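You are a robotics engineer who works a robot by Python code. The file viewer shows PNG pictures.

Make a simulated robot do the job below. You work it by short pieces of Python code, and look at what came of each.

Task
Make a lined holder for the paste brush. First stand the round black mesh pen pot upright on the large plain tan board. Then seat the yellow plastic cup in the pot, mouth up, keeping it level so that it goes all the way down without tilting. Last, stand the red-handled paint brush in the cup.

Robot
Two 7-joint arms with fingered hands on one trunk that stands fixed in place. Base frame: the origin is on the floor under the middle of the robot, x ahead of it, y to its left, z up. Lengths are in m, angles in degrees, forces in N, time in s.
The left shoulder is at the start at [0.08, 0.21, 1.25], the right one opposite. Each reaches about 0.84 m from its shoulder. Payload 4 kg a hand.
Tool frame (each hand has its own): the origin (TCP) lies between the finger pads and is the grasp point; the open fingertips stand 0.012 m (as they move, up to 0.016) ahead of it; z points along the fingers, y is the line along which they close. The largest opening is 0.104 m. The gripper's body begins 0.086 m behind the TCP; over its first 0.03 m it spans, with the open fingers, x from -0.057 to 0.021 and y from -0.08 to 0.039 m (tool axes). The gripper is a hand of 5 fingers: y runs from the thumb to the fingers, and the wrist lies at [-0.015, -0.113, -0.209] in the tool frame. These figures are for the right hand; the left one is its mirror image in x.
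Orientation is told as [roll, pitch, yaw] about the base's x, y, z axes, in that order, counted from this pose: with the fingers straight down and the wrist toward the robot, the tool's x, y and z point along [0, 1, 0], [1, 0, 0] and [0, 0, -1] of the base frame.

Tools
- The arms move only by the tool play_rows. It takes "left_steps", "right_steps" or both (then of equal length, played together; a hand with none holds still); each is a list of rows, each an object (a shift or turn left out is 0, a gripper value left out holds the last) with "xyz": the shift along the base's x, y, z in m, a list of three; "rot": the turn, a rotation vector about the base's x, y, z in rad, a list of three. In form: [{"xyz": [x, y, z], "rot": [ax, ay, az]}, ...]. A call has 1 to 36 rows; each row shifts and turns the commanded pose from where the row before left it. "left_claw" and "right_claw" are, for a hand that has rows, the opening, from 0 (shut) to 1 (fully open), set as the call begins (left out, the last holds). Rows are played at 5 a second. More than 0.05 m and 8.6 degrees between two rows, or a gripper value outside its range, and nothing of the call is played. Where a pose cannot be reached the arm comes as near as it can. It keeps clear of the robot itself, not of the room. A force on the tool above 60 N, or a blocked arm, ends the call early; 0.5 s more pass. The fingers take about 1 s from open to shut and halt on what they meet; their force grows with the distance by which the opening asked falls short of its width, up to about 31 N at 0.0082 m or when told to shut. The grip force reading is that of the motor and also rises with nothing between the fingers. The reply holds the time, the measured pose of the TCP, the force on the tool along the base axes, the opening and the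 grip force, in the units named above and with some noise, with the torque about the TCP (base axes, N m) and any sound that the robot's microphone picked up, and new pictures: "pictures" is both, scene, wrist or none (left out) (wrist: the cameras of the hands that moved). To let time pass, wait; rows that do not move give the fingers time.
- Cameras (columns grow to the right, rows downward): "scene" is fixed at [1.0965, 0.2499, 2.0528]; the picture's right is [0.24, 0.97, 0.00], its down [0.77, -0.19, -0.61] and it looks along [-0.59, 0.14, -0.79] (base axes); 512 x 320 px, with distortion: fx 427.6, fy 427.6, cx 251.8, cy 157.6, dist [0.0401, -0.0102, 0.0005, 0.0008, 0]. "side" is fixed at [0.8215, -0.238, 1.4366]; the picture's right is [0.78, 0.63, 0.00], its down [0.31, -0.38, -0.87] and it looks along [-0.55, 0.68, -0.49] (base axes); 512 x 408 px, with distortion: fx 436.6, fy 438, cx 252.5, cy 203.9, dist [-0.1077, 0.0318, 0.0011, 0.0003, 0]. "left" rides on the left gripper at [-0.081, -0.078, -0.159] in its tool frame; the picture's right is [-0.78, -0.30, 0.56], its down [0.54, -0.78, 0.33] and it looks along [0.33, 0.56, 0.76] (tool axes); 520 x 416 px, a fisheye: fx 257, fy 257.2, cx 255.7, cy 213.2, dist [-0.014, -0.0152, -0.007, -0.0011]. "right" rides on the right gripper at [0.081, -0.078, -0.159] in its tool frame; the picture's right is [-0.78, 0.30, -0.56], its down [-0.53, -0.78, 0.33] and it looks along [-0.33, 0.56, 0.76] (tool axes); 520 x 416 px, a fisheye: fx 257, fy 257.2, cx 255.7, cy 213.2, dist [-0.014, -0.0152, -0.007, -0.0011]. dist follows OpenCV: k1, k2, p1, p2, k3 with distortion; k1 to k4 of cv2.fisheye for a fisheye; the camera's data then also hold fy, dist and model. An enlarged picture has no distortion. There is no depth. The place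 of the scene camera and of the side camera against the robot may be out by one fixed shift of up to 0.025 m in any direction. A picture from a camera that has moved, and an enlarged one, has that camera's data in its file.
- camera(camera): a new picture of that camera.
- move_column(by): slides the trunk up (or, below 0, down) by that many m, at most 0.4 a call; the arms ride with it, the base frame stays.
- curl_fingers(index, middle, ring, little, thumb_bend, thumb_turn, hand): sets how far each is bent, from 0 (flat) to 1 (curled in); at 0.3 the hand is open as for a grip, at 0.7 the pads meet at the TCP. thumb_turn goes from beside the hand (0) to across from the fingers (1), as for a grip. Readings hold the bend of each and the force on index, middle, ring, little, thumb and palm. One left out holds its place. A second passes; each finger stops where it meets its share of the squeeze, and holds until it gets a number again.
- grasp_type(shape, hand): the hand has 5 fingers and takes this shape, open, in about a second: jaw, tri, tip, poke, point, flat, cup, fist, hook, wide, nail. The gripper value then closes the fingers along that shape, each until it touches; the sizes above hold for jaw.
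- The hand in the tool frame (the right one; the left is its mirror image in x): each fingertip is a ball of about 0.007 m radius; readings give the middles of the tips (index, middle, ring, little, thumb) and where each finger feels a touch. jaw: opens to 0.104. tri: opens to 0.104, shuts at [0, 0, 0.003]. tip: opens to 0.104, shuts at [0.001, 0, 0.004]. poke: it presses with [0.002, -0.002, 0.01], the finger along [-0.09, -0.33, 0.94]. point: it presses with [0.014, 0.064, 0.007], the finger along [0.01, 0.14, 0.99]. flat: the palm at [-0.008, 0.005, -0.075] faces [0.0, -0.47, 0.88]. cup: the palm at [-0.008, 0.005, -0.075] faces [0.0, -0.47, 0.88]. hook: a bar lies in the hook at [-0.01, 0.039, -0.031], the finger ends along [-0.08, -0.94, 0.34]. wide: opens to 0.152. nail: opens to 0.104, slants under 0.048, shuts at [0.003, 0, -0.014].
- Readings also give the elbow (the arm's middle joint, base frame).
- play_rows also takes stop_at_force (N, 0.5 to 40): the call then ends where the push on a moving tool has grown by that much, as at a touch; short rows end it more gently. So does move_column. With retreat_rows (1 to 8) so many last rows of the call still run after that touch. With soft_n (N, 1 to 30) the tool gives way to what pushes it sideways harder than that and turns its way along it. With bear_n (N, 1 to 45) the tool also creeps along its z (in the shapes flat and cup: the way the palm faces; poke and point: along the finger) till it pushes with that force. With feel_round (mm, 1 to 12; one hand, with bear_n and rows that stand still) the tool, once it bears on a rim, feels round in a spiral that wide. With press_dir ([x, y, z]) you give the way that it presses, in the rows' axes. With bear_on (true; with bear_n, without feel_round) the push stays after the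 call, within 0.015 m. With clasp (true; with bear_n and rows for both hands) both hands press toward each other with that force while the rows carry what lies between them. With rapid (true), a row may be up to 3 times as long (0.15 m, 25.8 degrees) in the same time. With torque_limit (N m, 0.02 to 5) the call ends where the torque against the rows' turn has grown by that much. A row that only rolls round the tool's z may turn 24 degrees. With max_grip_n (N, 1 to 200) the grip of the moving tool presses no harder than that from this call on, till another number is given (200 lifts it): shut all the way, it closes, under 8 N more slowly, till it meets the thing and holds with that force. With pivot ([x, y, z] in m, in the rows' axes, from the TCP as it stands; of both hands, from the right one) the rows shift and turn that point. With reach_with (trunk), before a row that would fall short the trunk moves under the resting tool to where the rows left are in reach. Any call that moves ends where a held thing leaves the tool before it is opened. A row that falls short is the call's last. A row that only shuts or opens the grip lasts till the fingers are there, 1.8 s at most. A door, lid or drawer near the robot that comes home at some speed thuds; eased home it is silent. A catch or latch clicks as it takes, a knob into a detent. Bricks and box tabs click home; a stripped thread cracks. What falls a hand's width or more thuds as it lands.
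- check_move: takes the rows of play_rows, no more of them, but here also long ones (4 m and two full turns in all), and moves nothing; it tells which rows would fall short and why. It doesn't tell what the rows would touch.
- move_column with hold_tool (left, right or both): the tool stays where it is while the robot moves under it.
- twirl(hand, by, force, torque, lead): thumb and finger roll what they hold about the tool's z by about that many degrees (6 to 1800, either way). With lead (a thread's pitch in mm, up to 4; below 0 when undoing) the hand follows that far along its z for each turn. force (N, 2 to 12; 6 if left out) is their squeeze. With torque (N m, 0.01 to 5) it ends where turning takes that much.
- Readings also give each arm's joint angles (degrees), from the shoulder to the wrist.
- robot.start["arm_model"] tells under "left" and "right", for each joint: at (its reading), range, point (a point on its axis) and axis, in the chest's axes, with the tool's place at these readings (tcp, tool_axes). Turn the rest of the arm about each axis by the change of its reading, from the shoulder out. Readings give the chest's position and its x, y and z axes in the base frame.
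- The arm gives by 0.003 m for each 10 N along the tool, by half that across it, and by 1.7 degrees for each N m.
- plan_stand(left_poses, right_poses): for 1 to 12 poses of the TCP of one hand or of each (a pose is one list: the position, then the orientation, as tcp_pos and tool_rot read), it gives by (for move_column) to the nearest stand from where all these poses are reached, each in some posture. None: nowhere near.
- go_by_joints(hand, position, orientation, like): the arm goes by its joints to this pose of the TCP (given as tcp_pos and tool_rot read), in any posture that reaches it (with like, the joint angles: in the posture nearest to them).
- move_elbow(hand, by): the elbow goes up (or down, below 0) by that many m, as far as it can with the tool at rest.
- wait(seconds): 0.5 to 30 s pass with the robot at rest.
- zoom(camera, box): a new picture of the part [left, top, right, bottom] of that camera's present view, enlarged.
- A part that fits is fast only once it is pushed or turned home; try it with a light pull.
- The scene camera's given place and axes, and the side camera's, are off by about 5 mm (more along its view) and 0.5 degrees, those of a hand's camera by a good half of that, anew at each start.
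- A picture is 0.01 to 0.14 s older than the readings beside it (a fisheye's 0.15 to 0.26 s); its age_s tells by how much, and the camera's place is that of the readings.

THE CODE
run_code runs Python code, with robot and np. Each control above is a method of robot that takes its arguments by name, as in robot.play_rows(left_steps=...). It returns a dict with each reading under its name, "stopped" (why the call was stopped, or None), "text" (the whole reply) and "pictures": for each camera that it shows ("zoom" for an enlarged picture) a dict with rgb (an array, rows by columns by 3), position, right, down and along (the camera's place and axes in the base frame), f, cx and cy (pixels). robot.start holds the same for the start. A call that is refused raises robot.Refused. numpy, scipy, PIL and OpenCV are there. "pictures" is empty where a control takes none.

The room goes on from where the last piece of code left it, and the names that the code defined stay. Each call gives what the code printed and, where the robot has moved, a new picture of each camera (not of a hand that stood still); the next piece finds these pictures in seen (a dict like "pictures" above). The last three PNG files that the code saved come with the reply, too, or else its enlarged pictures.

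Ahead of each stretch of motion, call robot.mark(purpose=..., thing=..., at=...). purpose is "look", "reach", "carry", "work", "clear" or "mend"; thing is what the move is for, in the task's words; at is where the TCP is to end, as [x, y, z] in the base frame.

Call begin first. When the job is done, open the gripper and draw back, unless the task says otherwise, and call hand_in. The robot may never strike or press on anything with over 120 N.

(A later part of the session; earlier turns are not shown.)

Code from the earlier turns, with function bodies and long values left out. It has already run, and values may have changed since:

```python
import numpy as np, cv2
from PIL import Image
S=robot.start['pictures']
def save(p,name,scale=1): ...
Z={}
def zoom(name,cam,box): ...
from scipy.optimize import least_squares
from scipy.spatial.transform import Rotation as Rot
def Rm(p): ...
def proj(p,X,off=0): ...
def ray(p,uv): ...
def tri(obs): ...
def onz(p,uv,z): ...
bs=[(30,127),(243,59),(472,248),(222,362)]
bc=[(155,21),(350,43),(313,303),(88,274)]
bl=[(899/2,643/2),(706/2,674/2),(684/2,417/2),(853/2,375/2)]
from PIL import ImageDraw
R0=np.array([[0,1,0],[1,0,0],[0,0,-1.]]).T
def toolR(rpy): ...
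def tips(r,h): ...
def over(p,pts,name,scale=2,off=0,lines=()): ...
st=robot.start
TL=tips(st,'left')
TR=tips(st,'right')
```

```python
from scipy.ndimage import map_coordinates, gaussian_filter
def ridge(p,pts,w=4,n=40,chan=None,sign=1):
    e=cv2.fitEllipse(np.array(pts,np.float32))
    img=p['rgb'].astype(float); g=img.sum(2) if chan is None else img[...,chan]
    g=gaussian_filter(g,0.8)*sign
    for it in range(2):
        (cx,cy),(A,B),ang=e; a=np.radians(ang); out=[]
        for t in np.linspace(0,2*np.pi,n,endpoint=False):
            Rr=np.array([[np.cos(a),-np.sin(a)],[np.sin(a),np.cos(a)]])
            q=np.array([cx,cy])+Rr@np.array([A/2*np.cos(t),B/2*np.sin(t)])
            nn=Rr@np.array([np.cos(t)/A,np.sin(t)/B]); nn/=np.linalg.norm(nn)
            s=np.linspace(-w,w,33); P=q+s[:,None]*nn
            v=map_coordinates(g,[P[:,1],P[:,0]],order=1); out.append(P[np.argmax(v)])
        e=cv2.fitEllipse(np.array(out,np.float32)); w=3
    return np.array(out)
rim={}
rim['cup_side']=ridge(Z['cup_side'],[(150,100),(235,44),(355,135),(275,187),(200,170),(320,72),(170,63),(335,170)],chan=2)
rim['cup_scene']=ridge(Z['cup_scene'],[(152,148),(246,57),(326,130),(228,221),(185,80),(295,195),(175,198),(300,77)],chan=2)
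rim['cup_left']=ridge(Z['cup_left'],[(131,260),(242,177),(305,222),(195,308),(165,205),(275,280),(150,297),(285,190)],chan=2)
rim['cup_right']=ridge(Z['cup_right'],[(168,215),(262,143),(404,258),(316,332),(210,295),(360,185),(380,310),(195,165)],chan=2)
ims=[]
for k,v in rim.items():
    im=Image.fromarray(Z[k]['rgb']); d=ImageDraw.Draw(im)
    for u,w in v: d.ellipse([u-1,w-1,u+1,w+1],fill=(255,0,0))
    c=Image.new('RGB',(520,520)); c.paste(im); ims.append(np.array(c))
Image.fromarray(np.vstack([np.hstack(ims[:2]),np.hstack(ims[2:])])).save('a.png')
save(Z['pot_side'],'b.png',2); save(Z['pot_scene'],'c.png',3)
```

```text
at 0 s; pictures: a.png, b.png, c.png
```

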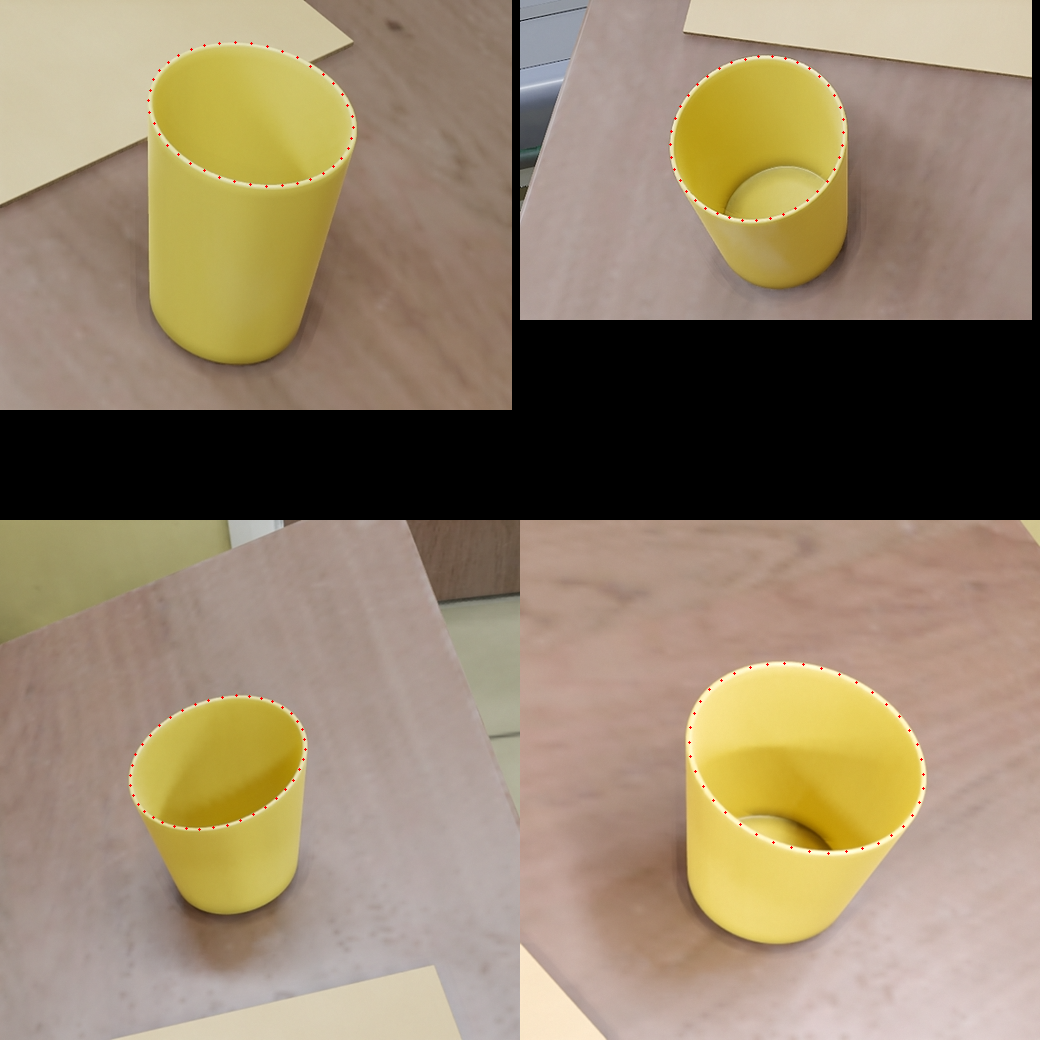

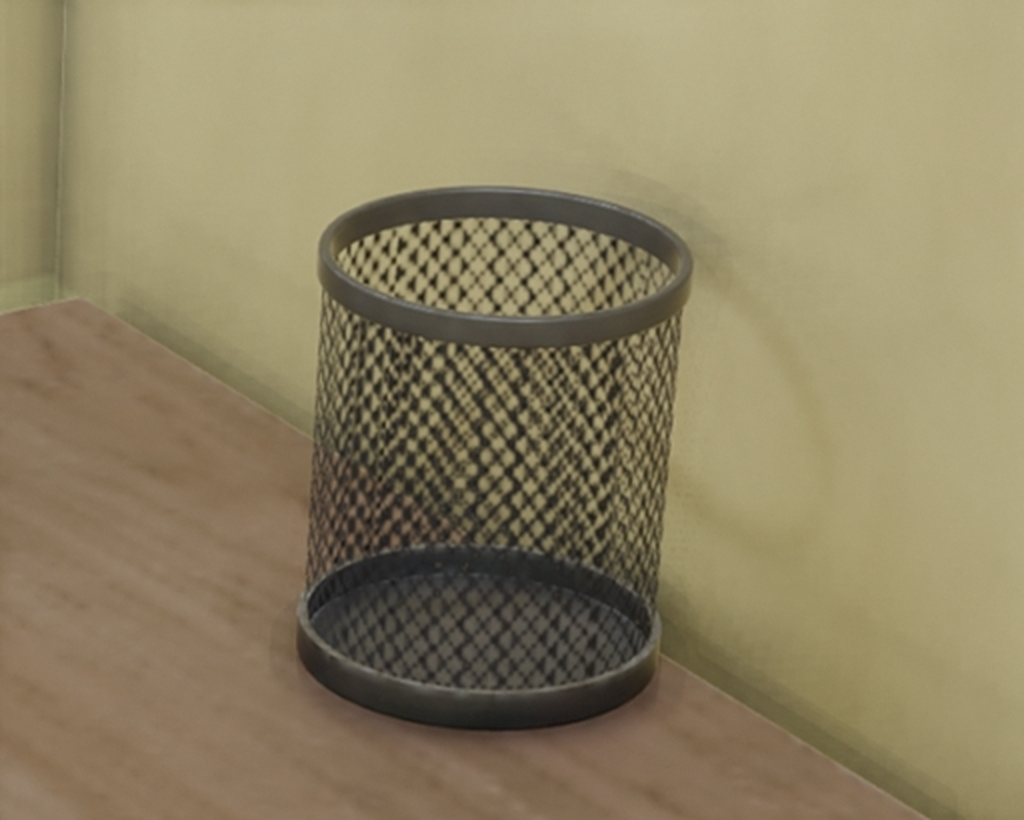

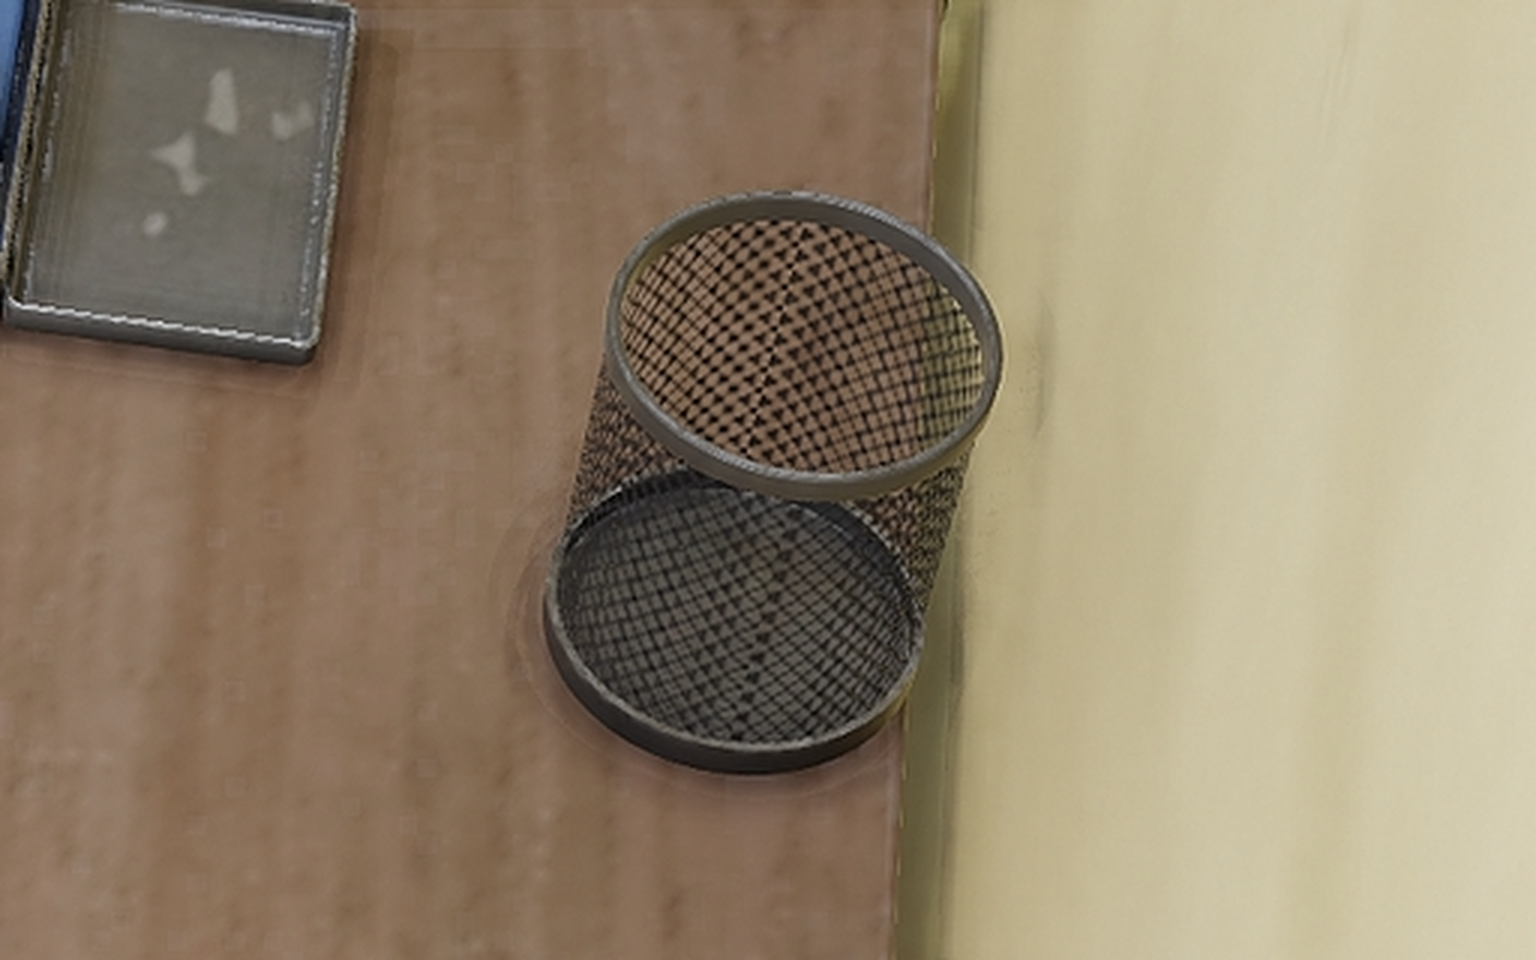

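```python
def corr(p,c):
    # c: 6 numbers: position shift and rotation vector, in the camera's own axes
    R=Rm(p); q=dict(p); q['position']=np.array(p['position'])+R.T@c[:3]
    R2=Rot.from_rotvec(c[3:]).as_matrix().T@R
    q['right'],q['down'],q['along']=R2; return q
def circ(x,y,z,r,n=180):
    t=np.linspace(0,2*np.pi,n+1); return np.c_[x+r*np.cos(t),y+r*np.sin(t),np.full(n+1,z)]
def cres(p,pts,x,y,z,r):
    # signed pixel distance of image points from a level circle
    out=[]
    for uv in pts:
        P=onz(p,uv,z); d=P[:2]-[x,y]; a=np.arctan2(d[1],d[0])
        Q=proj(p,[[x+r*np.cos(b),y+r*np.sin(b),z] for b in (a,a+0.01)])
        t=Q[1]-Q[0]; t/=np.linalg.norm(t); e=np.array(uv)-Q[0]
        out.append(e[0]*t[1]-e[1]*t[0])
    return np.array(out)
h2=lambda L:[((u+.5)/2-.5,(v+.5)/2-.5) for u,v in L]
h3=lambda L:[((u+.5)/3-.5,(v+.5)/3-.5) for u,v in L]
known=[('fr_side','side',TR[4],h2([(187,385)])[0],5),('fr_side','side',TR[3],h2([(522,617)])[0],5),('fr_side','side',TR[2],h2([(636,720)])[0],6),('fr_side','side',TR[0],h2([(840,632)])[0],7),
('fl_side','side',TL[4],h2([(148,535)])[0],4),('fl_side','side',TL[0],h2([(714,628)])[0],4),
('fr_scene','scene',TR[0],h2([(706,518)])[0],4),('fr_scene','scene',TR[3],h2([(404,500)])[0],4),('fl_scene','scene',TL[0],h2([(378,525)])[0],4),('fl_scene','scene',TL[3],h2([(652,388)])[0],4)]
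bobs=[('board_side','side',dict(enumerate(bs))),('board_scene','scene',dict(enumerate(bc))),('b_left','left',{0:(383,402),1:(68,384),2:(23,93),3:(249,41)}),('b_right','right',{2:(342,178),3:(487,342)})]
pot_top={'pot_side':h2([(319,250),(345,213),(400,194),(490,185),(580,196),(650,220),(688,252)]),
         'pot_scene':h3([(607,320),(635,250),(700,204),(790,189),(880,208),(960,260),(1000,335)]),
         'pot_left':[(132,450),(140,400),(165,358),(205,342)]}
pot_bot={'pot_side':h2([(300,660),(335,695),(400,720),(490,730),(580,720),(640,695)]),
         'pot_scene':h3([(546,625),(580,700),(660,756),(750,774),(840,757),(900,712)]),
         'pot_left':[(330,277),(375,305),(405,360),(415,420),(405,475)]}
names=['side','scene','left','right']
def unpack(v):
    C={n:v[3+6*i:9+6*i].copy() for i,n in enumerate(names)}
    for n in ('side','scene'): C[n][:3]+=Rm(S[n])@v[:3]
    return C
def boardpts(b):
    x,y,z,a,w,h=b; u=np.array([np.cos(a),np.sin(a),0]); t=np.array([-np.sin(a),np.cos(a),0]); c=np.array([x,y,z])
    return np.array([c-u*w/2-t*h/2,c-u*w/2+t*h/2,c+u*w/2+t*h/2,c+u*w/2-t*h/2])
def resid(v,show=False):
    C=unpack(v); r=[v[:3]/0.02]
    for i,n in enumerate(names):
        sp,sr=(0.004,0.006) if i<2 else (0.002,0.0035)
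        r+= [v[3+6*i:6+6*i]/sp/np.array([1,1,1.5]),v[6+6*i:9+6*i]/sr]
    for k,n,X,uv,s in known:
        e=proj(corr(Z[k],C[n]),X)[0]-uv; r.append(e/s)
        if show: print(k,e)
    B=boardpts(v[27:33])
    for k,n,o in bobs:
        for i,uv in o.items():
            e=proj(corr(Z[k],C[n]),B[i])[0]-uv; r.append(e/0.9)
            if show: print(k,i,e)
    for k,pts in rim.items():
        e=cres(corr(Z[k],C[k.split('_')[1]]),pts[::4],*v[33:37]); r.append(e/1.0)
        if show: print(k,e.std(),e.mean())
    for k,pts in pot_top.items():
        e=cres(corr(Z[k],C[k.split('_')[1]]),pts,*v[37:41]); r.append(e/1.2)
        if show: print(k,e)
    for k,pts in pot_bot.items():
        e=cres(corr(Z[k],C[k.split('_')[1]]),pts,v[37],v[38],v[29]-0.002,v[41]); r.append(e/1.2)
        if show: print(k,e)
    return np.concatenate(r)
v0=np.r_[np.zeros(27),0.43,0.32,0.89,-0.37,0.3,0.21, 0.6,0.2,0.99,0.037, 0.2,0.7,0.99,0.04,0.04]
sol=least_squares(resid,v0,x_scale=0.01); v=sol.x
resid(v,True); cov=np.linalg.inv(sol.jac.T@sol.jac); sd=np.sqrt(np.diag(cov))
print('shift',v[:3]); print(v[3:27].reshape(4,6)); print('board',v[27:33],sd[27:33]); print('cup',v[33:37],sd[33:37]); print('pot',v[37:],sd[37:])
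CC=unpack(v); V1=v.copy()
```

```text
fr_side [-3.0337 -2.7279]
fr_side [ 3.507  -6.6206]
fr_side [  0.8837 -13.5393]
fr_side [-11.4386 -12.5067]
fl_side [ 4.7009 10.6661]
fl_side [4.1048 8.2982]
fr_scene [-13.4708 -18.3698]
fr_scene [ -9.8379 -19.3931]
fl_scene [17.5762 10.5483]
fl_scene [15.6989 18.4624]
board_side 0 [2.5113 2.5082]
board_side 1 [1.2562 5.8693]
board_side 2 [0.1442 1.4144]
board_side 3 [-0.5372 -2.0192]
board_scene 0 [10.9599  1.4904]
board_scene 1 [11.1035 10.075 ]
board_scene 2 [1.1368 7.5934]
board_scene 3 [ 1.9512 -1.882 ]
b_left 0 [ 8.3207 -1.1738]
b_left 1 [11.2907  4.0621]
b_left 2 [1.6954 2.9755]
b_left 3 [-0.1113 -1.1985]
b_right 2 [-0.4858 -0.0484]
b_right 3 [-2.1784 -0.4971]
cup_side 0.6010745437576615 -1.145455008271524
cup_scene 0.9525752855764605 0.6603730022896566
cup_left 1.1702133027549158 0.7875681660230629
cup_right 0.49050415038940876 -0.16847825926637347
pot_side [21.2963  2.9552 -3.8281 -7.8421 -6.2006 -0.6875 10.1666]
pot_scene [ 26.6095   6.0026  -6.823  -13.677  -14.6122  -9.6519   3.2743]
pot_left [-30.792  -21.2302  -0.4966  36.2583]
pot_side [-27.6315  -7.1029  11.9876  16.1694  -0.1748 -23.2177]
pot_scene [-19.664    7.6064  29.8572  24.4627  -2.5851 -27.0662]
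pot_left [-31.1412  17.9491  41.7909  19.4582 -30.1707]
shift [ 0.0057 -0.0048 -0.0338]
[[-0.0029 -0.0069  0.0102  0.0168  0.0037  0.003 ]
 [-0.0023  0.0094 -0.0016  0.0204  0.0134 -0.0454]
 [-0.0117 -0.0023 -0.0019 -0.0038  0.008   0.0447]
 [-0.0076  0.0014 -0.0077 -0.0033 -0.0137  0.0006]]
board [ 0.4193  0.3434  0.8762 -0.3767  0.3024  0.2152] [0.0012 0.0011 0.0015 0.0021 0.001  0.0008]
cup [0.6264 0.2157 0.9739 0.0362] [0.0009 0.0008 0.0012 0.0001]
pot [0.2455 0.7505 0.9841 0.0694 0.0402] [0.0019 0.0023 0.0014 0.001  0.0008]
at 0 s; pictures: none, as the robot has not moved
```

```python
print(tri([(Z['pot_side'],(252,126)),(Z['pot_scene'],(268,112))]))
X,_=tri([(Z['pot_side'],(252,126)),(Z['pot_scene'],(268,112))])
v0[37:40]=X+[0.003,0,-0.02]; v0[:3]=[0,0,-0.02]
sol=least_squares(resid,v0,x_scale=0.01); v=sol.x
resid(v,True); cov=np.linalg.inv(sol.jac.T@sol.jac); sd=np.sqrt(np.diag(cov))
print('shift',v[:3]); print(v[3:27].reshape(4,6)); print('board',v[27:33],sd[27:33]); print('cup',v[33:37],sd[33:37]); print('pot',v[37:],sd[37:])
CC=unpack(v); V1=v.copy()
```

```text
(array([0.2416, 0.7525, 1.007 ]), [0.0033, 0.0033])
fr_side [-2.0106  1.1462]
fr_side [2.5138 5.8928]
fr_side [-0.6541 -3.6093]
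fr_side [-14.0175  -4.592 ]
fl_side [ 2.9556 -1.6881]
fl_side [ 1.5127 -0.1406]
fr_scene [-1.6076 -2.9516]
fr_scene [3.5232 2.5282]
fl_scene [ 2.4289 -3.235 ]
fl_scene [-2.4264  0.6235]
board_side 0 [-0.3078  0.1046]
board_side 1 [-0.5302  0.2437]
board_side 2 [-0.0583 -0.7949]
board_side 3 [-0.4847  0.3067]
board_scene 0 [-0.2038  0.0348]
board_scene 1 [0.5658 0.6409]
board_scene 2 [-0.8391  0.263 ]
board_scene 3 [0.6108 0.1206]
b_left 0 [-0.3062  0.2191]
b_left 1 [-0.2637  0.0673]
b_left 2 [-0.2308  0.1229]
b_left 3 [-0.3978 -0.1467]
b_right 2 [-0.1912  0.2012]
b_right 3 [ 0.5501 -0.0815]
cup_side 0.11662014300035693 -0.19478297225726457
cup_scene 0.19397435939574667 0.03649175350554096
cup_left 0.2962101938996406 0.055038260838036
cup_right 0.3475363793129663 0.0613115549865347
pot_side [ 1.2647 -0.3653 -0.8995 -1.7351 -0.803   0.3359  1.4059]
pot_scene [ 0.0827  0.8931  0.2461 -0.2682 -0.1169  0.2409  1.1165]
pot_left [ 1.0088  0.183   0.0123 -2.7304]
pot_side [-0.2887 -0.8373 -0.9394 -0.2807  0.0987 -0.9931]
pot_scene [ 0.1033  0.0534  0.0682  0.2739  0.1124 -0.7309]
pot_left [ 0.4982  1.9857  1.6776  0.3953 -1.8033]
shift [-0.0004  0.005  -0.0194]
[[-0.0028 -0.0001  0.0014 -0.0038  0.0027  0.0027]
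 [ 0.0021  0.0021 -0.0018 -0.0071  0.0038 -0.0103]
 [ 0.0012  0.0004 -0.0032  0.0073  0.0001  0.0022]
 [-0.0007 -0.0009 -0.003   0.002  -0.0012 -0.0015]]
board [ 0.4304  0.3283  0.8833 -0.3676  0.2986  0.2138] [0.0011 0.001  0.0015 0.0021 0.001  0.0007]
cup [0.6341 0.2058 0.981  0.0359] [0.0009 0.0008 0.0012 0.0001]
pot [0.241  0.7652 0.9771 0.0411 0.0405] [0.0018 0.0022 0.0014 0.0003 0.0004]
at 0 s; pictures: none, as the robot has not moved
```

```python
def cp(k,n=None):
    n=n or k.split('_')[1]
    return corr(Z[k] if k in Z else S[k],CC[n])
ZT=0.881
sc=corr(S['scene'],CC['scene']); sd_=corr(S['side'],CC['side']); lf=corr(S['left'],CC['left'])
ps=cp('pot_side'); pc=cp('pot_scene')
print('back edge',[onz(pc,uv,ZT) for uv in h3([(940,20),(893,950)])],[onz(ps,uv,ZT) for uv in h2([(78,298),(925,818)])], [onz(cp('brush_scene'),uv,ZT) for uv in [(490,5),(476,315)]])
print('front edge',[onz(sc,uv,ZT) for uv in h3([(647,237),(412,958)])])
print('wall corner', tri([(ps,(31,100)),(sc,(1050/3,265/3))]))
# brush
bsd=cp('brush_side'); bsc=cp('brush_scene')
for nm,a,b in [('hole',(435,164),(430,218)),('fer_far_handle',(212,170),(244,114)),('fer_far_br',(146,178),(184,95)),('fer_near_handle',(245,215),(217,178))]:
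    print(nm,tri([(bsd,a),(bsc,b)]))
for nm,uv,z in [('tip',(454,229),.889),('neck far',(322,168),.889),('neck near',(312,200),.887),('bulge far',(410,191),.889),('bulge near',(400,238),.887),('br far',(90,62),.893),('br near',(57,137),.885),('fer near bot',(214,192),.882),('fer near bot2',(151,171),.882)]:
    print(nm,onz(bsc,uv,z))
over(ps,[], 'a.png',2,lines=[circ(.241,.7652,.9771,.0411),circ(.241,.7652,.9771,.038),circ(.241,.7652,ZT,.041)])
over(cp('cup_side'),[], 'b.png',2,lines=[circ(.6341,.2058,.980,.037),circ(.6341,.2058,ZT+.004,.029),circ(.6341,.2058,ZT+.05,.033)])
over(pc,[], 'c.png',3,lines=[circ(.241,.7652,.9771,.0411),circ(.241,.7652,.9771,.038),circ(.241,.7652,ZT,.041)])
```

```text
back edge [array([0.0762, 0.8772, 0.881 ]), array([0.3314, 0.7686, 0.881 ])] [array([0.0436, 0.8873, 0.881 ]), array([0.3606, 0.754 , 0.881 ])] [array([0.2975, 0.7836, 0.881 ]), array([0.4951, 0.7004, 0.881 ])]
front edge [array([-0.1547,  0.4193,  0.881 ]), array([0.6998, 0.0546, 0.881 ])]
wall corner (array([0.0276, 0.9047, 0.8978]), [0.002, 0.002])
hole (array([0.4391, 0.6922, 0.8952]), [0.0, 0.0])
fer_far_handle (array([0.3512, 0.6139, 0.896 ]), [0.001, 0.001])
fer_far_br (array([0.3302, 0.5848, 0.8961]), [0.0003, 0.0003])
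fer_near_handle (array([0.3872, 0.5871, 0.8937]), [0.0004, 0.0004])
tip [0.4452 0.7049 0.889 ]
neck far [0.3905 0.6474 0.889 ]
neck near [0.4083 0.6359 0.887 ]
bulge far [0.4161 0.6899 0.889 ]
bulge near [0.4429 0.6749 0.887 ]
br far [0.2933 0.54   0.893 ]
br near [0.3342 0.51   0.885 ]
fer near bot [0.3879 0.5861 0.882 ]
fer near bot2 [0.3665 0.5559 0.882 ]
at 0 s; pictures: a.png, b.png, c.png
```

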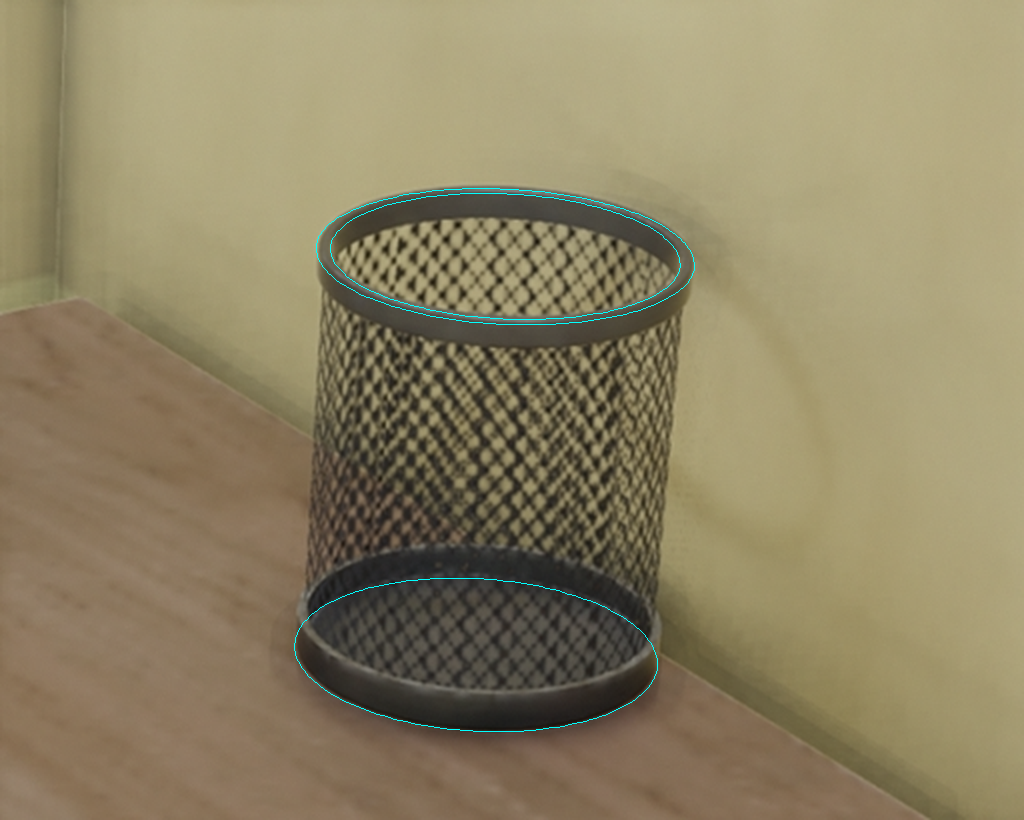

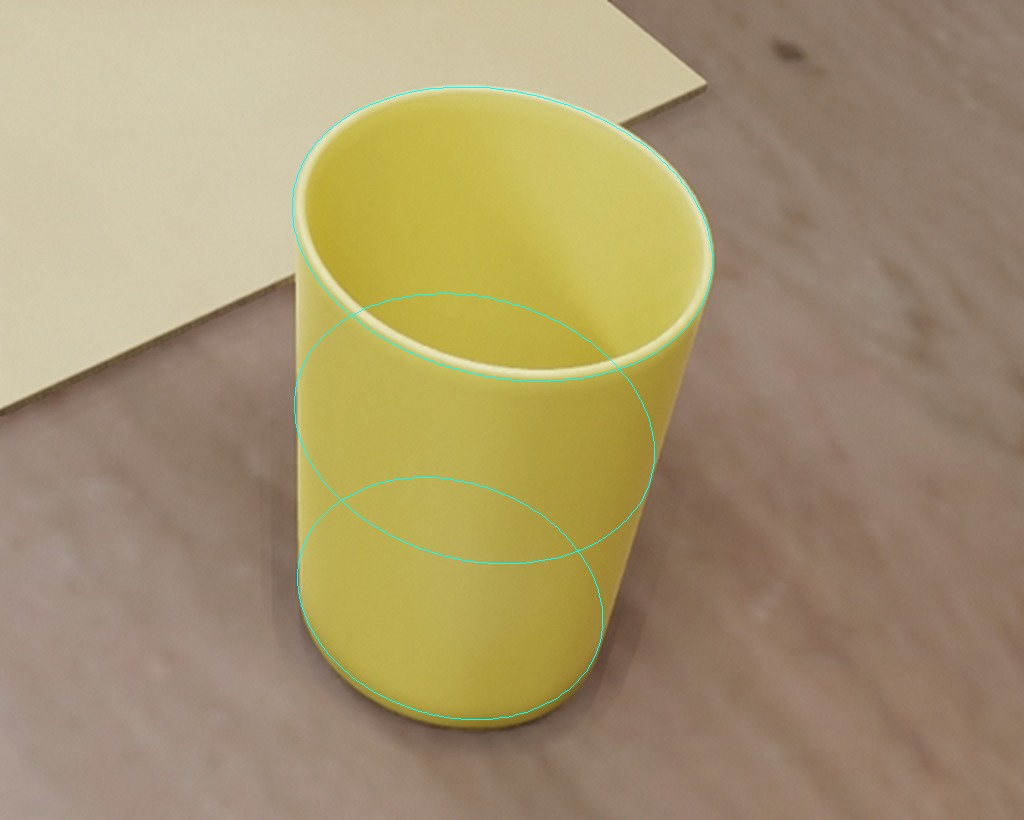

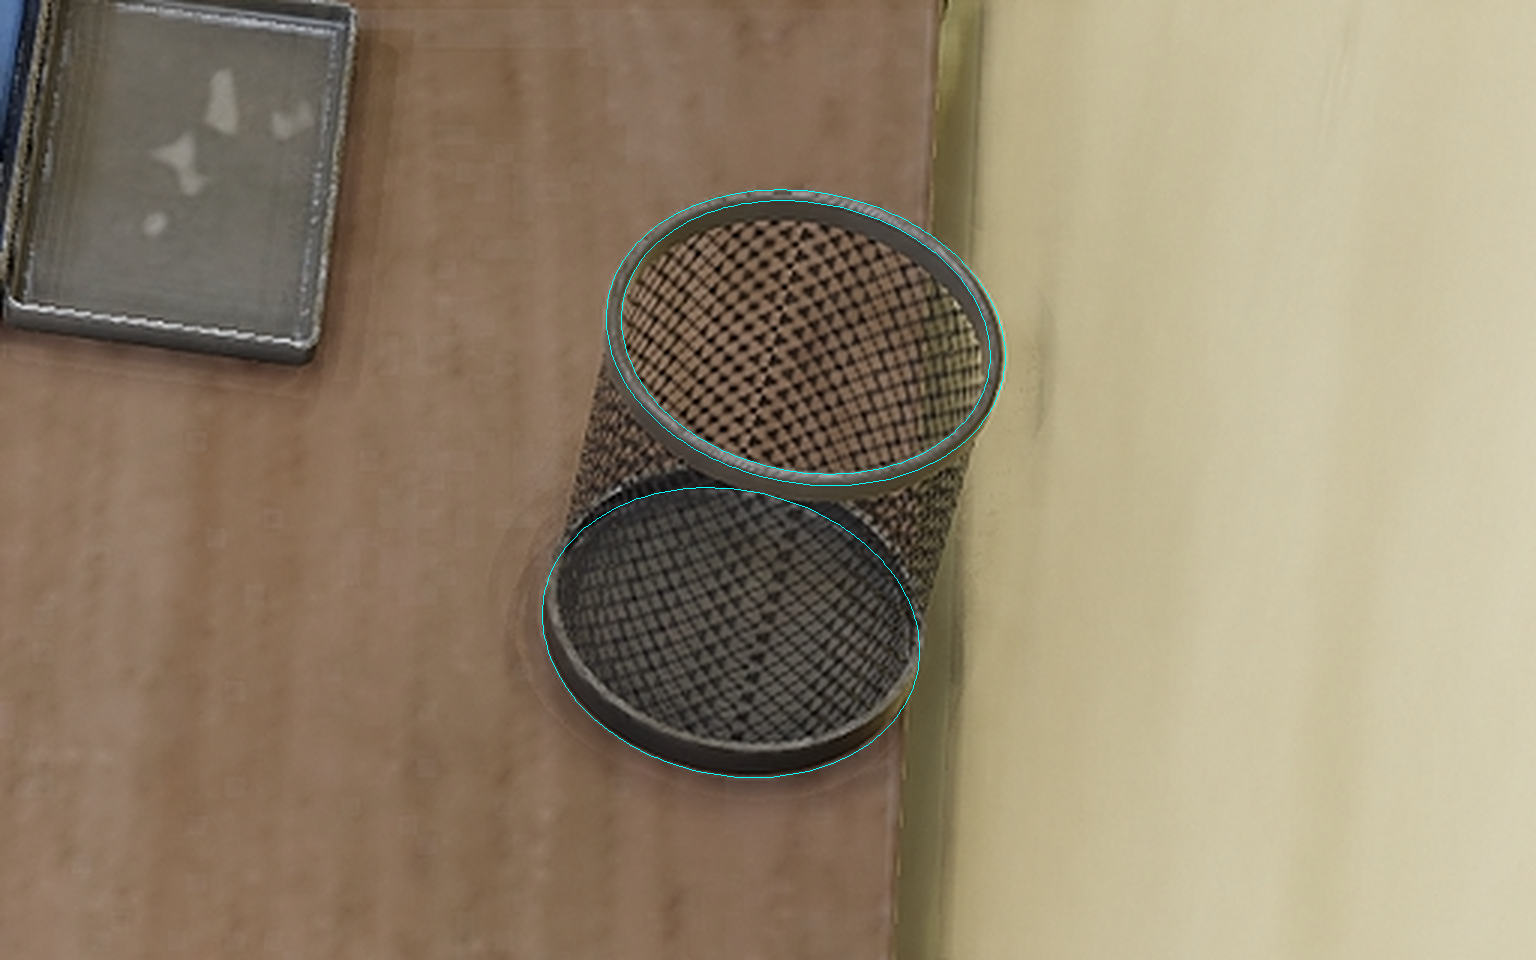

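```python
AM=st['arm_model']
def fk(h,q,chest=None,cax=None):
    m=AM[h]; chest=np.array(st['chest position'] if chest is None else chest); cax=np.array(st['chest axes'] if cax is None else cax).T
    R=np.eye(3); t=np.zeros(3); pts=[]; axs=[]
    for i in range(7):
        p=np.array(m['point'][i]); a=np.array(m['axis'][i]); a=a/np.linalg.norm(a)
        pts.append(R@p+t); axs.append(R@a)
        Ri=Rot.from_rotvec(a*np.radians(q[i]-m['at'][i])).as_matrix()
        t=R@(p-Ri@p)+t; R=R@Ri
    tcp=R@np.array(m['tcp'])+t; T=R@np.array(m['tool_axes']).T
    return chest+cax@tcp, cax@T, chest+np.array(pts)@cax.T, np.array(axs)@cax.T
print(fk('left',st['left_joint angles']))
def rows(p0,R0_,p1,R1,n=None,step=0.04,astep=7.5,ease=True):
    d=np.array(p1)-np.array(p0); rv=Rot.from_matrix(R1@R0_.T).as_rotvec()
    if n is None: n=int(max(1,np.ceil(max(np.linalg.norm(d)/step,np.degrees(np.linalg.norm(rv))/astep))))
    return [{'xyz':(d/n).tolist(),'rot':(rv/n).tolist()} for i in range(n)]
def pose(r,h): return np.array(r[h+'_tcp_pos']),toolR(r[h+'_tool_rot'])
def rpy(R): return Rot.from_matrix(R@R0.T).as_euler('xyz',degrees=True)
nW=np.array([0.389,0.921,0]); tW=np.array([0.921,-0.389,0])
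def RT(yaw,tilt=0,pitch=0):
    # yaw about z; tilt about the closing axis (positive: fingers lean toward tool +x); pitch: fingers lean toward tool +y
    return Rot.from_euler('z',yaw,degrees=True).as_matrix()@Rot.from_euler('x',tilt,degrees=True).as_matrix()@Rot.from_euler('y',-pitch,degrees=True).as_matrix()@R0
print(RT(-23,35))
pL,RL=pose(st,'left'); pR,RR=pose(st,'right')
r=robot.check_move(left_steps=rows(pL,RL,[0.225,0.73,1.05],RT(-23,35))+rows([0.225,0.73,1.05],RT(-23,35),[0.241,0.765,0.96],RT(-23,35)))
print(r)
r=robot.check_move(right_steps=rows(pR,RR,[0.634,0.206,1.05],RT(35))+rows([0.634,0.206,1.05],RT(35),[0.634,0.206,.975],RT(35))+rows([0.634,0.206,.975],RT(35),[0.634,0.206,1.1],RT(35))+rows([0.634,0.206,1.1],RT(35),[0.43,0.328,1.1],RT(55))+rows([0.43,0.328,1.1],RT(55),[0.43,0.328,.98],RT(55)))
print(r)
```

```text
(array([0.4091, 0.4239, 1.2832]), array([[ 0.0003,  1.    ,  0.0004],
       [ 1.    , -0.0003,  0.0022],
       [ 0.0022,  0.0003, -1.    ]]), array([[0.0801, 0.2097, 1.3202],
       [0.0801, 0.2097, 1.2502],
       [0.1084, 0.2952, 1.2488],
       [0.1653, 0.4972, 1.2279],
       [0.2027, 0.4655, 1.3128],
       [0.2956, 0.4385, 1.4924],
       [0.3378, 0.4386, 1.4365]]), array([[-0.    ,  0.    ,  1.    ],
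       [ 0.9493, -0.3142, -0.    ],
       [-0.3141, -0.9493,  0.0157],
       [ 0.8336, -0.2837, -0.4739],
       [-0.4554,  0.1325, -0.8804],
       [-0.1155, -0.9893, -0.0891],
       [-0.6021, -0.0017,  0.7984]]))
[[ 0.3201  0.9205  0.2241]
 [ 0.754  -0.3907  0.528 ]
 [ 0.5736  0.     -0.8192]]
{'stopped': None, 'text': 'every row is in reach\nleft fingertips at the last pose, as now bent (base frame): [[0.29, 0.739, 0.955], [0.297, 0.752, 0.964], [0.302, 0.762, 0.977], [0.3, 0.764, 1.001], [0.184, 0.789, 0.959]]', 'every row is in reach': '', 'left fingertips at the last pose, as now bent (base frame)': [[0.29, 0.739, 0.955], [0.297, 0.752, 0.964], [0.302, 0.762, 0.977], [0.3, 0.764, 1.001], [0.184, 0.789, 0.959]], 'pictures': {}}
{'stopped': None, 'text': 'every row is in reach\nright fingertips at the last pose, as now bent (base frame): [[0.457, 0.378, 0.978], [0.472, 0.369, 0.977], [0.486, 0.359, 0.981], [0.497, 0.349, 1.0], [0.395, 0.279, 0.979]]', 'every row is in reach': '', 'right fingertips at the last pose, as now bent (base frame)': [[0.457, 0.378, 0.978], [0.472, 0.369, 0.977], [0.486, 0.359, 0.981], [0.497, 0.349, 1.0], [0.395, 0.279, 0.979]], 'pictures': {}}
at 0 s; pictures: scene, side
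```

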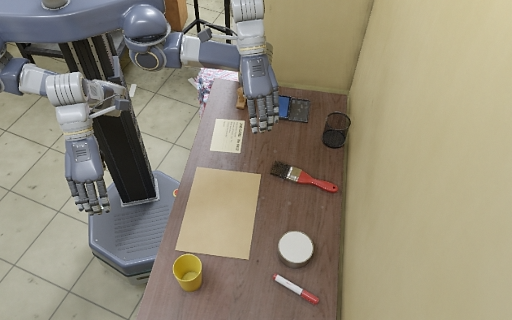

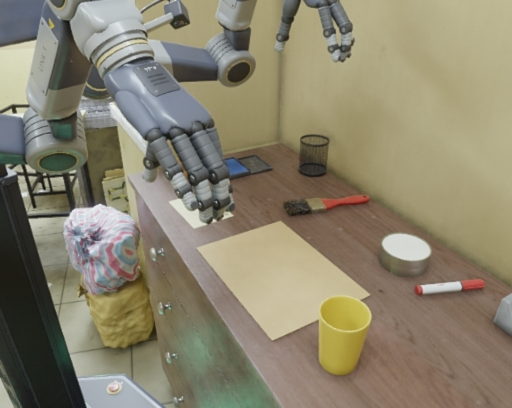

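```python
zoom('corner_side','side',[235,95,325,165]); zoom('corner_scene','scene',[310,60,390,110]); zoom('wall_left','left',[215,90,315,190])
```

```text
corner_side {'position': array([ 0.8215, -0.238 ,  1.4366]), 'right': array([0.7792, 0.6268, 0.    ]), 'down': array([ 0.3062, -0.3807, -0.8725]), 'along': array([-0.5469,  0.6798, -0.4885]), 'f': 2460.7, 'cx': 99.2, 'cy': 623.3, 'age_s': 0.107, 'rgb': (410, 512, 3)}
corner_scene {'position': array([1.0965, 0.2499, 2.0528]), 'right': array([0.2376, 0.9714, 0.    ]), 'down': array([ 0.7708, -0.1886, -0.6086]), 'along': array([-0.5912,  0.1446, -0.7935]), 'f': 2740.3, 'cx': -370.6, 'cy': 623.8, 'age_s': 0.064, 'rgb': (320, 512, 3)}
wall_left {'position': array([0.333 , 0.3462, 1.4416]), 'right': array([-0.2959, -0.7764, -0.5566]), 'down': array([-0.7776,  0.5342, -0.3318]), 'along': array([ 0.5549,  0.3345, -0.7617]), 'f': 1174.6, 'cx': 211.2, 'cy': 626.5, 'age_s': 0.233, 'rgb': (520, 520, 3)}
at 0 s; pictures: corner_side.png, corner_scene.png, wall_left.png
```

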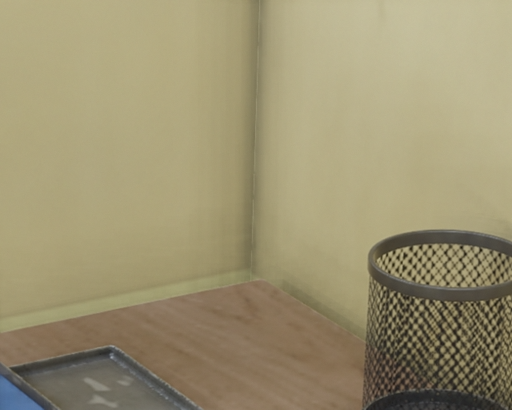

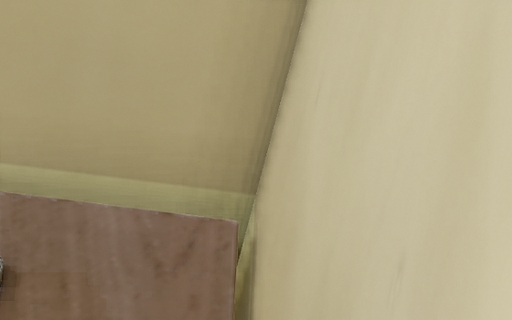

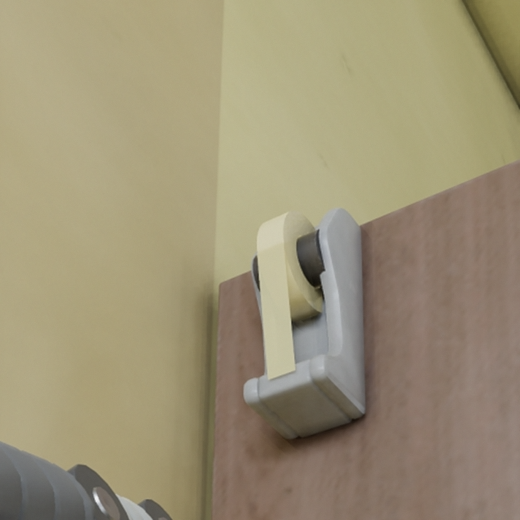

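```python
Xc,e=tri([(cp('corner_side'),(251,268)),(cp('corner_scene'),(254,196))]); print(Xc,e,Xc@nW,Xc@tW)
Xd,e=tri([(cp('corner_side'),(261,280)),(cp('corner_scene'),(237,222))]); print(Xd,e,Xd@nW,Xd@tW)
print('stamp',onz(cp('fl_scene'),(95,118),ZT))
def ik(h,p,R,q0,chest=None,w=1e-3):
    rg=np.array(AM[h]['range']); q0=np.clip(np.array(q0,float),rg[:,0]+.01,rg[:,1]-.01)
    def f(q):
        a,T,_,_=fk(h,q,chest)
        return np.r_[(a-p)*10,Rot.from_matrix(T@R.T).as_rotvec()*2,np.radians(q-q0)*w*10]
    s=least_squares(f,q0,bounds=(rg[:,0],rg[:,1]),x_scale=30)
    return s.x,np.linalg.norm(s.fun[:6])
def sols(h,p,R,N=30,chest=None):
    rg=np.array(AM[h]['range']); rs=np.random.RandomState(0); out=[]
    for i in range(N):
        q,e=ik(h,np.array(p),R,rs.uniform(rg[:,0],rg[:,1]),chest)
        if e<0.01: out.append(q)
    out.sort(key=lambda q:q[2])
    for q in out:
        _,_,P,_=fk(h,q,chest); print(q.round(0),'elb',P[3].round(3),'n %.3f'%(P[3]@nW),'wr',P[5].round(3),'n %.3f'%(P[5]@nW))
print('pot'); sols('left',[.241,.765,.96],RT(-23,35))
print('brush'); sols('left',[.405,.65,.89],RT(-36,10))
print('brush up'); sols('left',[.43,.33,1.05],RT(-50,100))
```

```text
[0.0198 0.9117 0.8746] [0.0002, 0.0002] 0.8473722955016746 -0.3364553519517459
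[0.0414 0.8917 0.8783] [0.0004, 0.0004] 0.837326184103471 -0.30874378381330175
stamp [0.0229 0.4784 0.881 ]
pot
[-107.  -53. -147.   55. -157.   95.   52.] elb [0.157 0.428 1.058] n 0.455 wr [0.094 0.71  1.14 ] n 0.691
[-107.  -53. -147.   55. -157.   95.   52.] elb [0.157 0.428 1.058] n 0.455 wr [0.094 0.71  1.14 ] n 0.691
[ 107.   56.  -42.   55.   76.  -74. -110.] elb [-0.003  0.435  1.069] n 0.399 wr [0.095 0.71  1.14 ] n 0.691
[ 107.   56.  -42.   55. -104.   74.   70.] elb [-0.003  0.435  1.069] n 0.399 wr [0.094 0.71  1.14 ] n 0.691
[ 101.   52.  -27.   55. -115.   80.   68.] elb [0.028 0.43  1.052] n 0.407 wr [0.094 0.71  1.14 ] n 0.691
[  97.   51.  -18.   55.   59.  -83. -113.] elb [0.047 0.428 1.047] n 0.413 wr [0.095 0.71  1.14 ] n 0.691
[  93.   50.   -9.   55.   53.  -86. -115.] elb [0.066 0.427 1.043] n 0.419 wr [0.095 0.71  1.14 ] n 0.691
[  89.   50.   -0.   55. -133.   88.   63.] elb [0.085 0.426 1.042] n 0.426 wr [0.094 0.71  1.14 ] n 0.691
[  84.   50.    8.   55.   41.  -90. -120.] elb [0.104 0.426 1.043] n 0.433 wr [0.095 0.71  1.14 ] n 0.691
[  72.   54.   37.   55.   20.  -96. -129.] elb [0.165 0.429 1.062] n 0.459 wr [0.095 0.71  1.14 ] n 0.691
[  69.   56.   43.   55.   15.  -97. -131.] elb [0.177 0.43  1.07 ] n 0.465 wr [0.094 0.71  1.14 ] n 0.691
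[  64.   62.   61.   55.   -1.  -98. -139.] elb [0.211 0.436 1.101] n 0.483 wr [0.095 0.71  1.14 ] n 0.691
[  63.   63.   64.   55.   -4.  -98. -141.] elb [0.216 0.437 1.107] n 0.486 wr [0.095 0.71  1.14 ] n 0.691
[ 61.  69.  76.  55. 164.  97.  34.] elb [0.232 0.443 1.137] n 0.498 wr [0.095 0.71  1.14 ] n 0.691
[ 61.  69.  76.  55. 164.  97.  34.] elb [0.232 0.443 1.137] n 0.498 wr [0.094 0.71  1.14 ] n 0.691
[  60.   70.   79.   55.  -20.  -96. -148.] elb [0.236 0.445 1.147] n 0.502 wr [0.095 0.71  1.14 ] n 0.691
[-65. -66. 110.  55. -80.  62.  71.] elb [-0.051  0.448  1.122] n 0.393 wr [0.094 0.71  1.14 ] n 0.691
[-65. -66. 110.  55. -80.  62.  71.] elb [-0.051  0.448  1.122] n 0.393 wr [0.094 0.71  1.14 ] n 0.691
[-65. -66. 110.  55. -80.  62.  71.] elb [-0.051  0.448  1.122] n 0.393 wr [0.094 0.71  1.14 ] n 0.691
[ -65.  -66.  110.   55.  100.  -62. -109.] elb [-0.051  0.448  1.122] n 0.393 wr [0.095 0.71  1.14 ] n 0.691
[-65. -66. 110.  55. -80.  62.  71.] elb [-0.051  0.448  1.122] n 0.393 wr [0.094 0.71  1.14 ] n 0.691
[ -65.  -66.  110.   55.  100.  -62. -109.] elb [-0.051  0.448  1.122] n 0.393 wr [0.095 0.71  1.14 ] n 0.691
[ -66.  -65.  112.   55.   98.  -63. -109.] elb [-0.048  0.447  1.116] n 0.393 wr [0.095 0.71  1.14 ] n 0.691
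[-69. -59. 128.  55. -96.  70.  71.] elb [-0.023  0.439  1.085] n 0.395 wr [0.094 0.71  1.14 ] n 0.691
[ 73. 101. 147.  55.  94.  70.  12.] elb [0.174 0.486 1.323] n 0.515 wr [0.095 0.71  1.14 ] n 0.691
brush
[  76.   89. -147.   36.    6.   59.   63.] elb [0.143 0.503 1.263] n 0.519 wr [0.301 0.699 1.099] n 0.761
[  84.   78. -104.   36.  -46.   64.   78.] elb [0.091 0.504 1.192] n 0.500 wr [0.301 0.699 1.099] n 0.761
[ 81.  63. -55.  36.  85. -78. -97.] elb [0.104 0.472 1.104] n 0.475 wr [0.301 0.699 1.099] n 0.761
[  75.   58.  -31.   36. -116.   85.   81.] elb [0.133 0.451 1.078] n 0.467 wr [0.301 0.699 1.099] n 0.761
[  75.   58.  -30.   36. -117.   85.   81.] elb [0.134 0.45  1.078] n 0.467 wr [0.301 0.699 1.099] n 0.761
[  72.   57.  -21.   36.   56.  -87. -100.] elb [0.146 0.443 1.072] n 0.465 wr [0.301 0.699 1.099] n 0.761
[  65.   56.    1.   36.   37.  -91. -104.] elb [0.18  0.426 1.067] n 0.462 wr [0.301 0.699 1.099] n 0.761
[  63.   56.    8.   36.   32.  -92. -106.] elb [0.19  0.421 1.067] n 0.462 wr [0.301 0.699 1.099] n 0.761
[  58.   58.   26.   36. -164.   94.   70.] elb [0.219 0.411 1.075] n 0.464 wr [0.301 0.699 1.099] n 0.761
[  57.   58.   27.   36.   16.  -94. -110.] elb [0.219 0.411 1.075] n 0.464 wr [0.301 0.699 1.099] n 0.761
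[  56.   59.   32.   36.   11.  -95. -112.] elb [0.228 0.408 1.079] n 0.465 wr [0.301 0.699 1.099] n 0.761
[ 49.  65.  62.  36. 164.  94.  60.] elb [0.268 0.401 1.114] n 0.473 wr [0.301 0.699 1.099] n 0.761
[  48.   66.   68.   36.  -22.  -94. -122.] elb [0.275 0.401 1.124] n 0.476 wr [0.301 0.699 1.099] n 0.761
[  48.   67.   69.   36.  -23.  -94. -122.] elb [0.276 0.401 1.125] n 0.476 wr [0.301 0.699 1.099] n 0.761
[  47.   70.   78.   36.  -32.  -92. -125.] elb [0.284 0.402 1.141] n 0.481 wr [0.301 0.699 1.099] n 0.761
[ 47.  70.  81.  36. 146.  92.  54.] elb [0.286 0.403 1.146] n 0.482 wr [0.301 0.699 1.099] n 0.761
[ 47.  74.  92.  36. 134.  89.  52.] elb [0.292 0.407 1.168] n 0.488 wr [0.301 0.699 1.099] n 0.761
[-97. -66. 114.  36.  95. -75. -97.] elb [0.095 0.481 1.121] n 0.480 wr [0.301 0.699 1.099] n 0.761
[-97. -66. 114.  36.  95. -75. -97.] elb [0.095 0.481 1.121] n 0.480 wr [0.301 0.699 1.099] n 0.761
[ 56.  89. 147.  36.  79.  73.  46.] elb [0.259 0.451 1.263] n 0.516 wr [0.301 0.699 1.099] n 0.761
[ 56.  89. 147.  36.  79.  73.  47.] elb [0.259 0.451 1.263] n 0.516 wr [0.301 0.699 1.099] n 0.761
brush up
[ 100.   69. -146.  121.  -83.  -60.   33.] elb [0.022 0.49  1.158] n 0.459 wr [0.197 0.283 1.029] n 0.337
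[ 45. -29.  -8. 121.  97. -36. 167.] elb [-0.036  0.096  0.997] n 0.074 wr [0.197 0.283 1.029] n 0.337
[  3. -31.  17. 121. 123. -16. 151.] elb [-0.089  0.195  1.002] n 0.145 wr [0.197 0.283 1.029] n 0.337
[ -4. -32.  21. 121. 134. -14. 142.] elb [-0.095  0.214  1.005] n 0.160 wr [0.197 0.283 1.029] n 0.337
[ -8. -33.  23. 121. 144. -12. 133.] elb [-0.098  0.227  1.008] n 0.171 wr [0.197 0.283 1.028] n 0.337
[-14. -34.  26. 121. -19.  10. -63.] elb [-0.101  0.245  1.012] n 0.186 wr [0.197 0.283 1.028] n 0.337
[-17. -35.  27. 121.  -5.  10. -75.] elb [-0.102  0.257  1.016] n 0.197 wr [0.197 0.283 1.029] n 0.337
[-18. -36.  28. 121.  -2.  10. -78.] elb [-0.102  0.259  1.016] n 0.199 wr [0.197 0.283 1.028] n 0.337
[-18. -36.  28. 121.  -1.  10. -79.] elb [-0.102  0.26   1.016] n 0.200 wr [0.197 0.283 1.029] n 0.337
[ -24.  -37.   30.  121.   23.   11. -101.] elb [-0.103  0.28   1.023] n 0.218 wr [0.197 0.283 1.029] n 0.337
[ -28.  -39.   32.  121. -143.  -12.   66.] elb [-0.103  0.295  1.028] n 0.231 wr [0.197 0.283 1.028] n 0.337
[ -28.  -39.   32.  121.   38.   12. -115.] elb [-0.103  0.296  1.028] n 0.233 wr [0.197 0.283 1.029] n 0.337
[ -29.  -39.   32.  121.   39.   12. -116.] elb [-0.103  0.298  1.028] n 0.234 wr [0.197 0.283 1.029] n 0.337
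[ -33.  -41.   33.  121. -130.  -15.   55.] elb [-0.102  0.314  1.034] n 0.249 wr [0.197 0.283 1.028] n 0.337
[ -34.  -42.   34.  121.   54.   15. -128.] elb [-0.101  0.32   1.037] n 0.255 wr [0.197 0.283 1.029] n 0.337
[-76. -66.  35. 121. -85. -55.  33.] elb [0.001 0.479 1.143] n 0.442 wr [0.197 0.283 1.028] n 0.337
[ -43.  -46.   36.  121. -112.  -22.   41.] elb [-0.094  0.354  1.052] n 0.290 wr [0.197 0.283 1.028] n 0.337
[ -50.  -50.   37.  121. -103.  -28.   36.] elb [-0.082  0.387  1.069] n 0.324 wr [0.197 0.283 1.029] n 0.337
[ -63.   52.  143.  121. -110.   84.  -20.] elb [ 0.181 -0.014  1.076] n 0.058 wr [0.197 0.283 1.028] n 0.337
[ -84.   40.  147.  121. -100.   66.  -15.] elb [0.09  0.002 1.033] n 0.037 wr [0.197 0.283 1.028] n 0.337
[ -32.   71.  147.  121.   48. -114.  143.] elb [0.321 0.049 1.171] n 0.170 wr [0.197 0.283 1.029] n 0.337
[ -32.   71.  147.  121.   48. -113.  143.] elb [0.321 0.049 1.171] n 0.170 wr [0.197 0.283 1.029] n 0.337
[ -32.   71.  147.  121.   48. -113.  143.] elb [0.321 0.049 1.171] n 0.170 wr [0.197 0.283 1.029] n 0.337
at 0 s; pictures: none, as the robot has not moved
```

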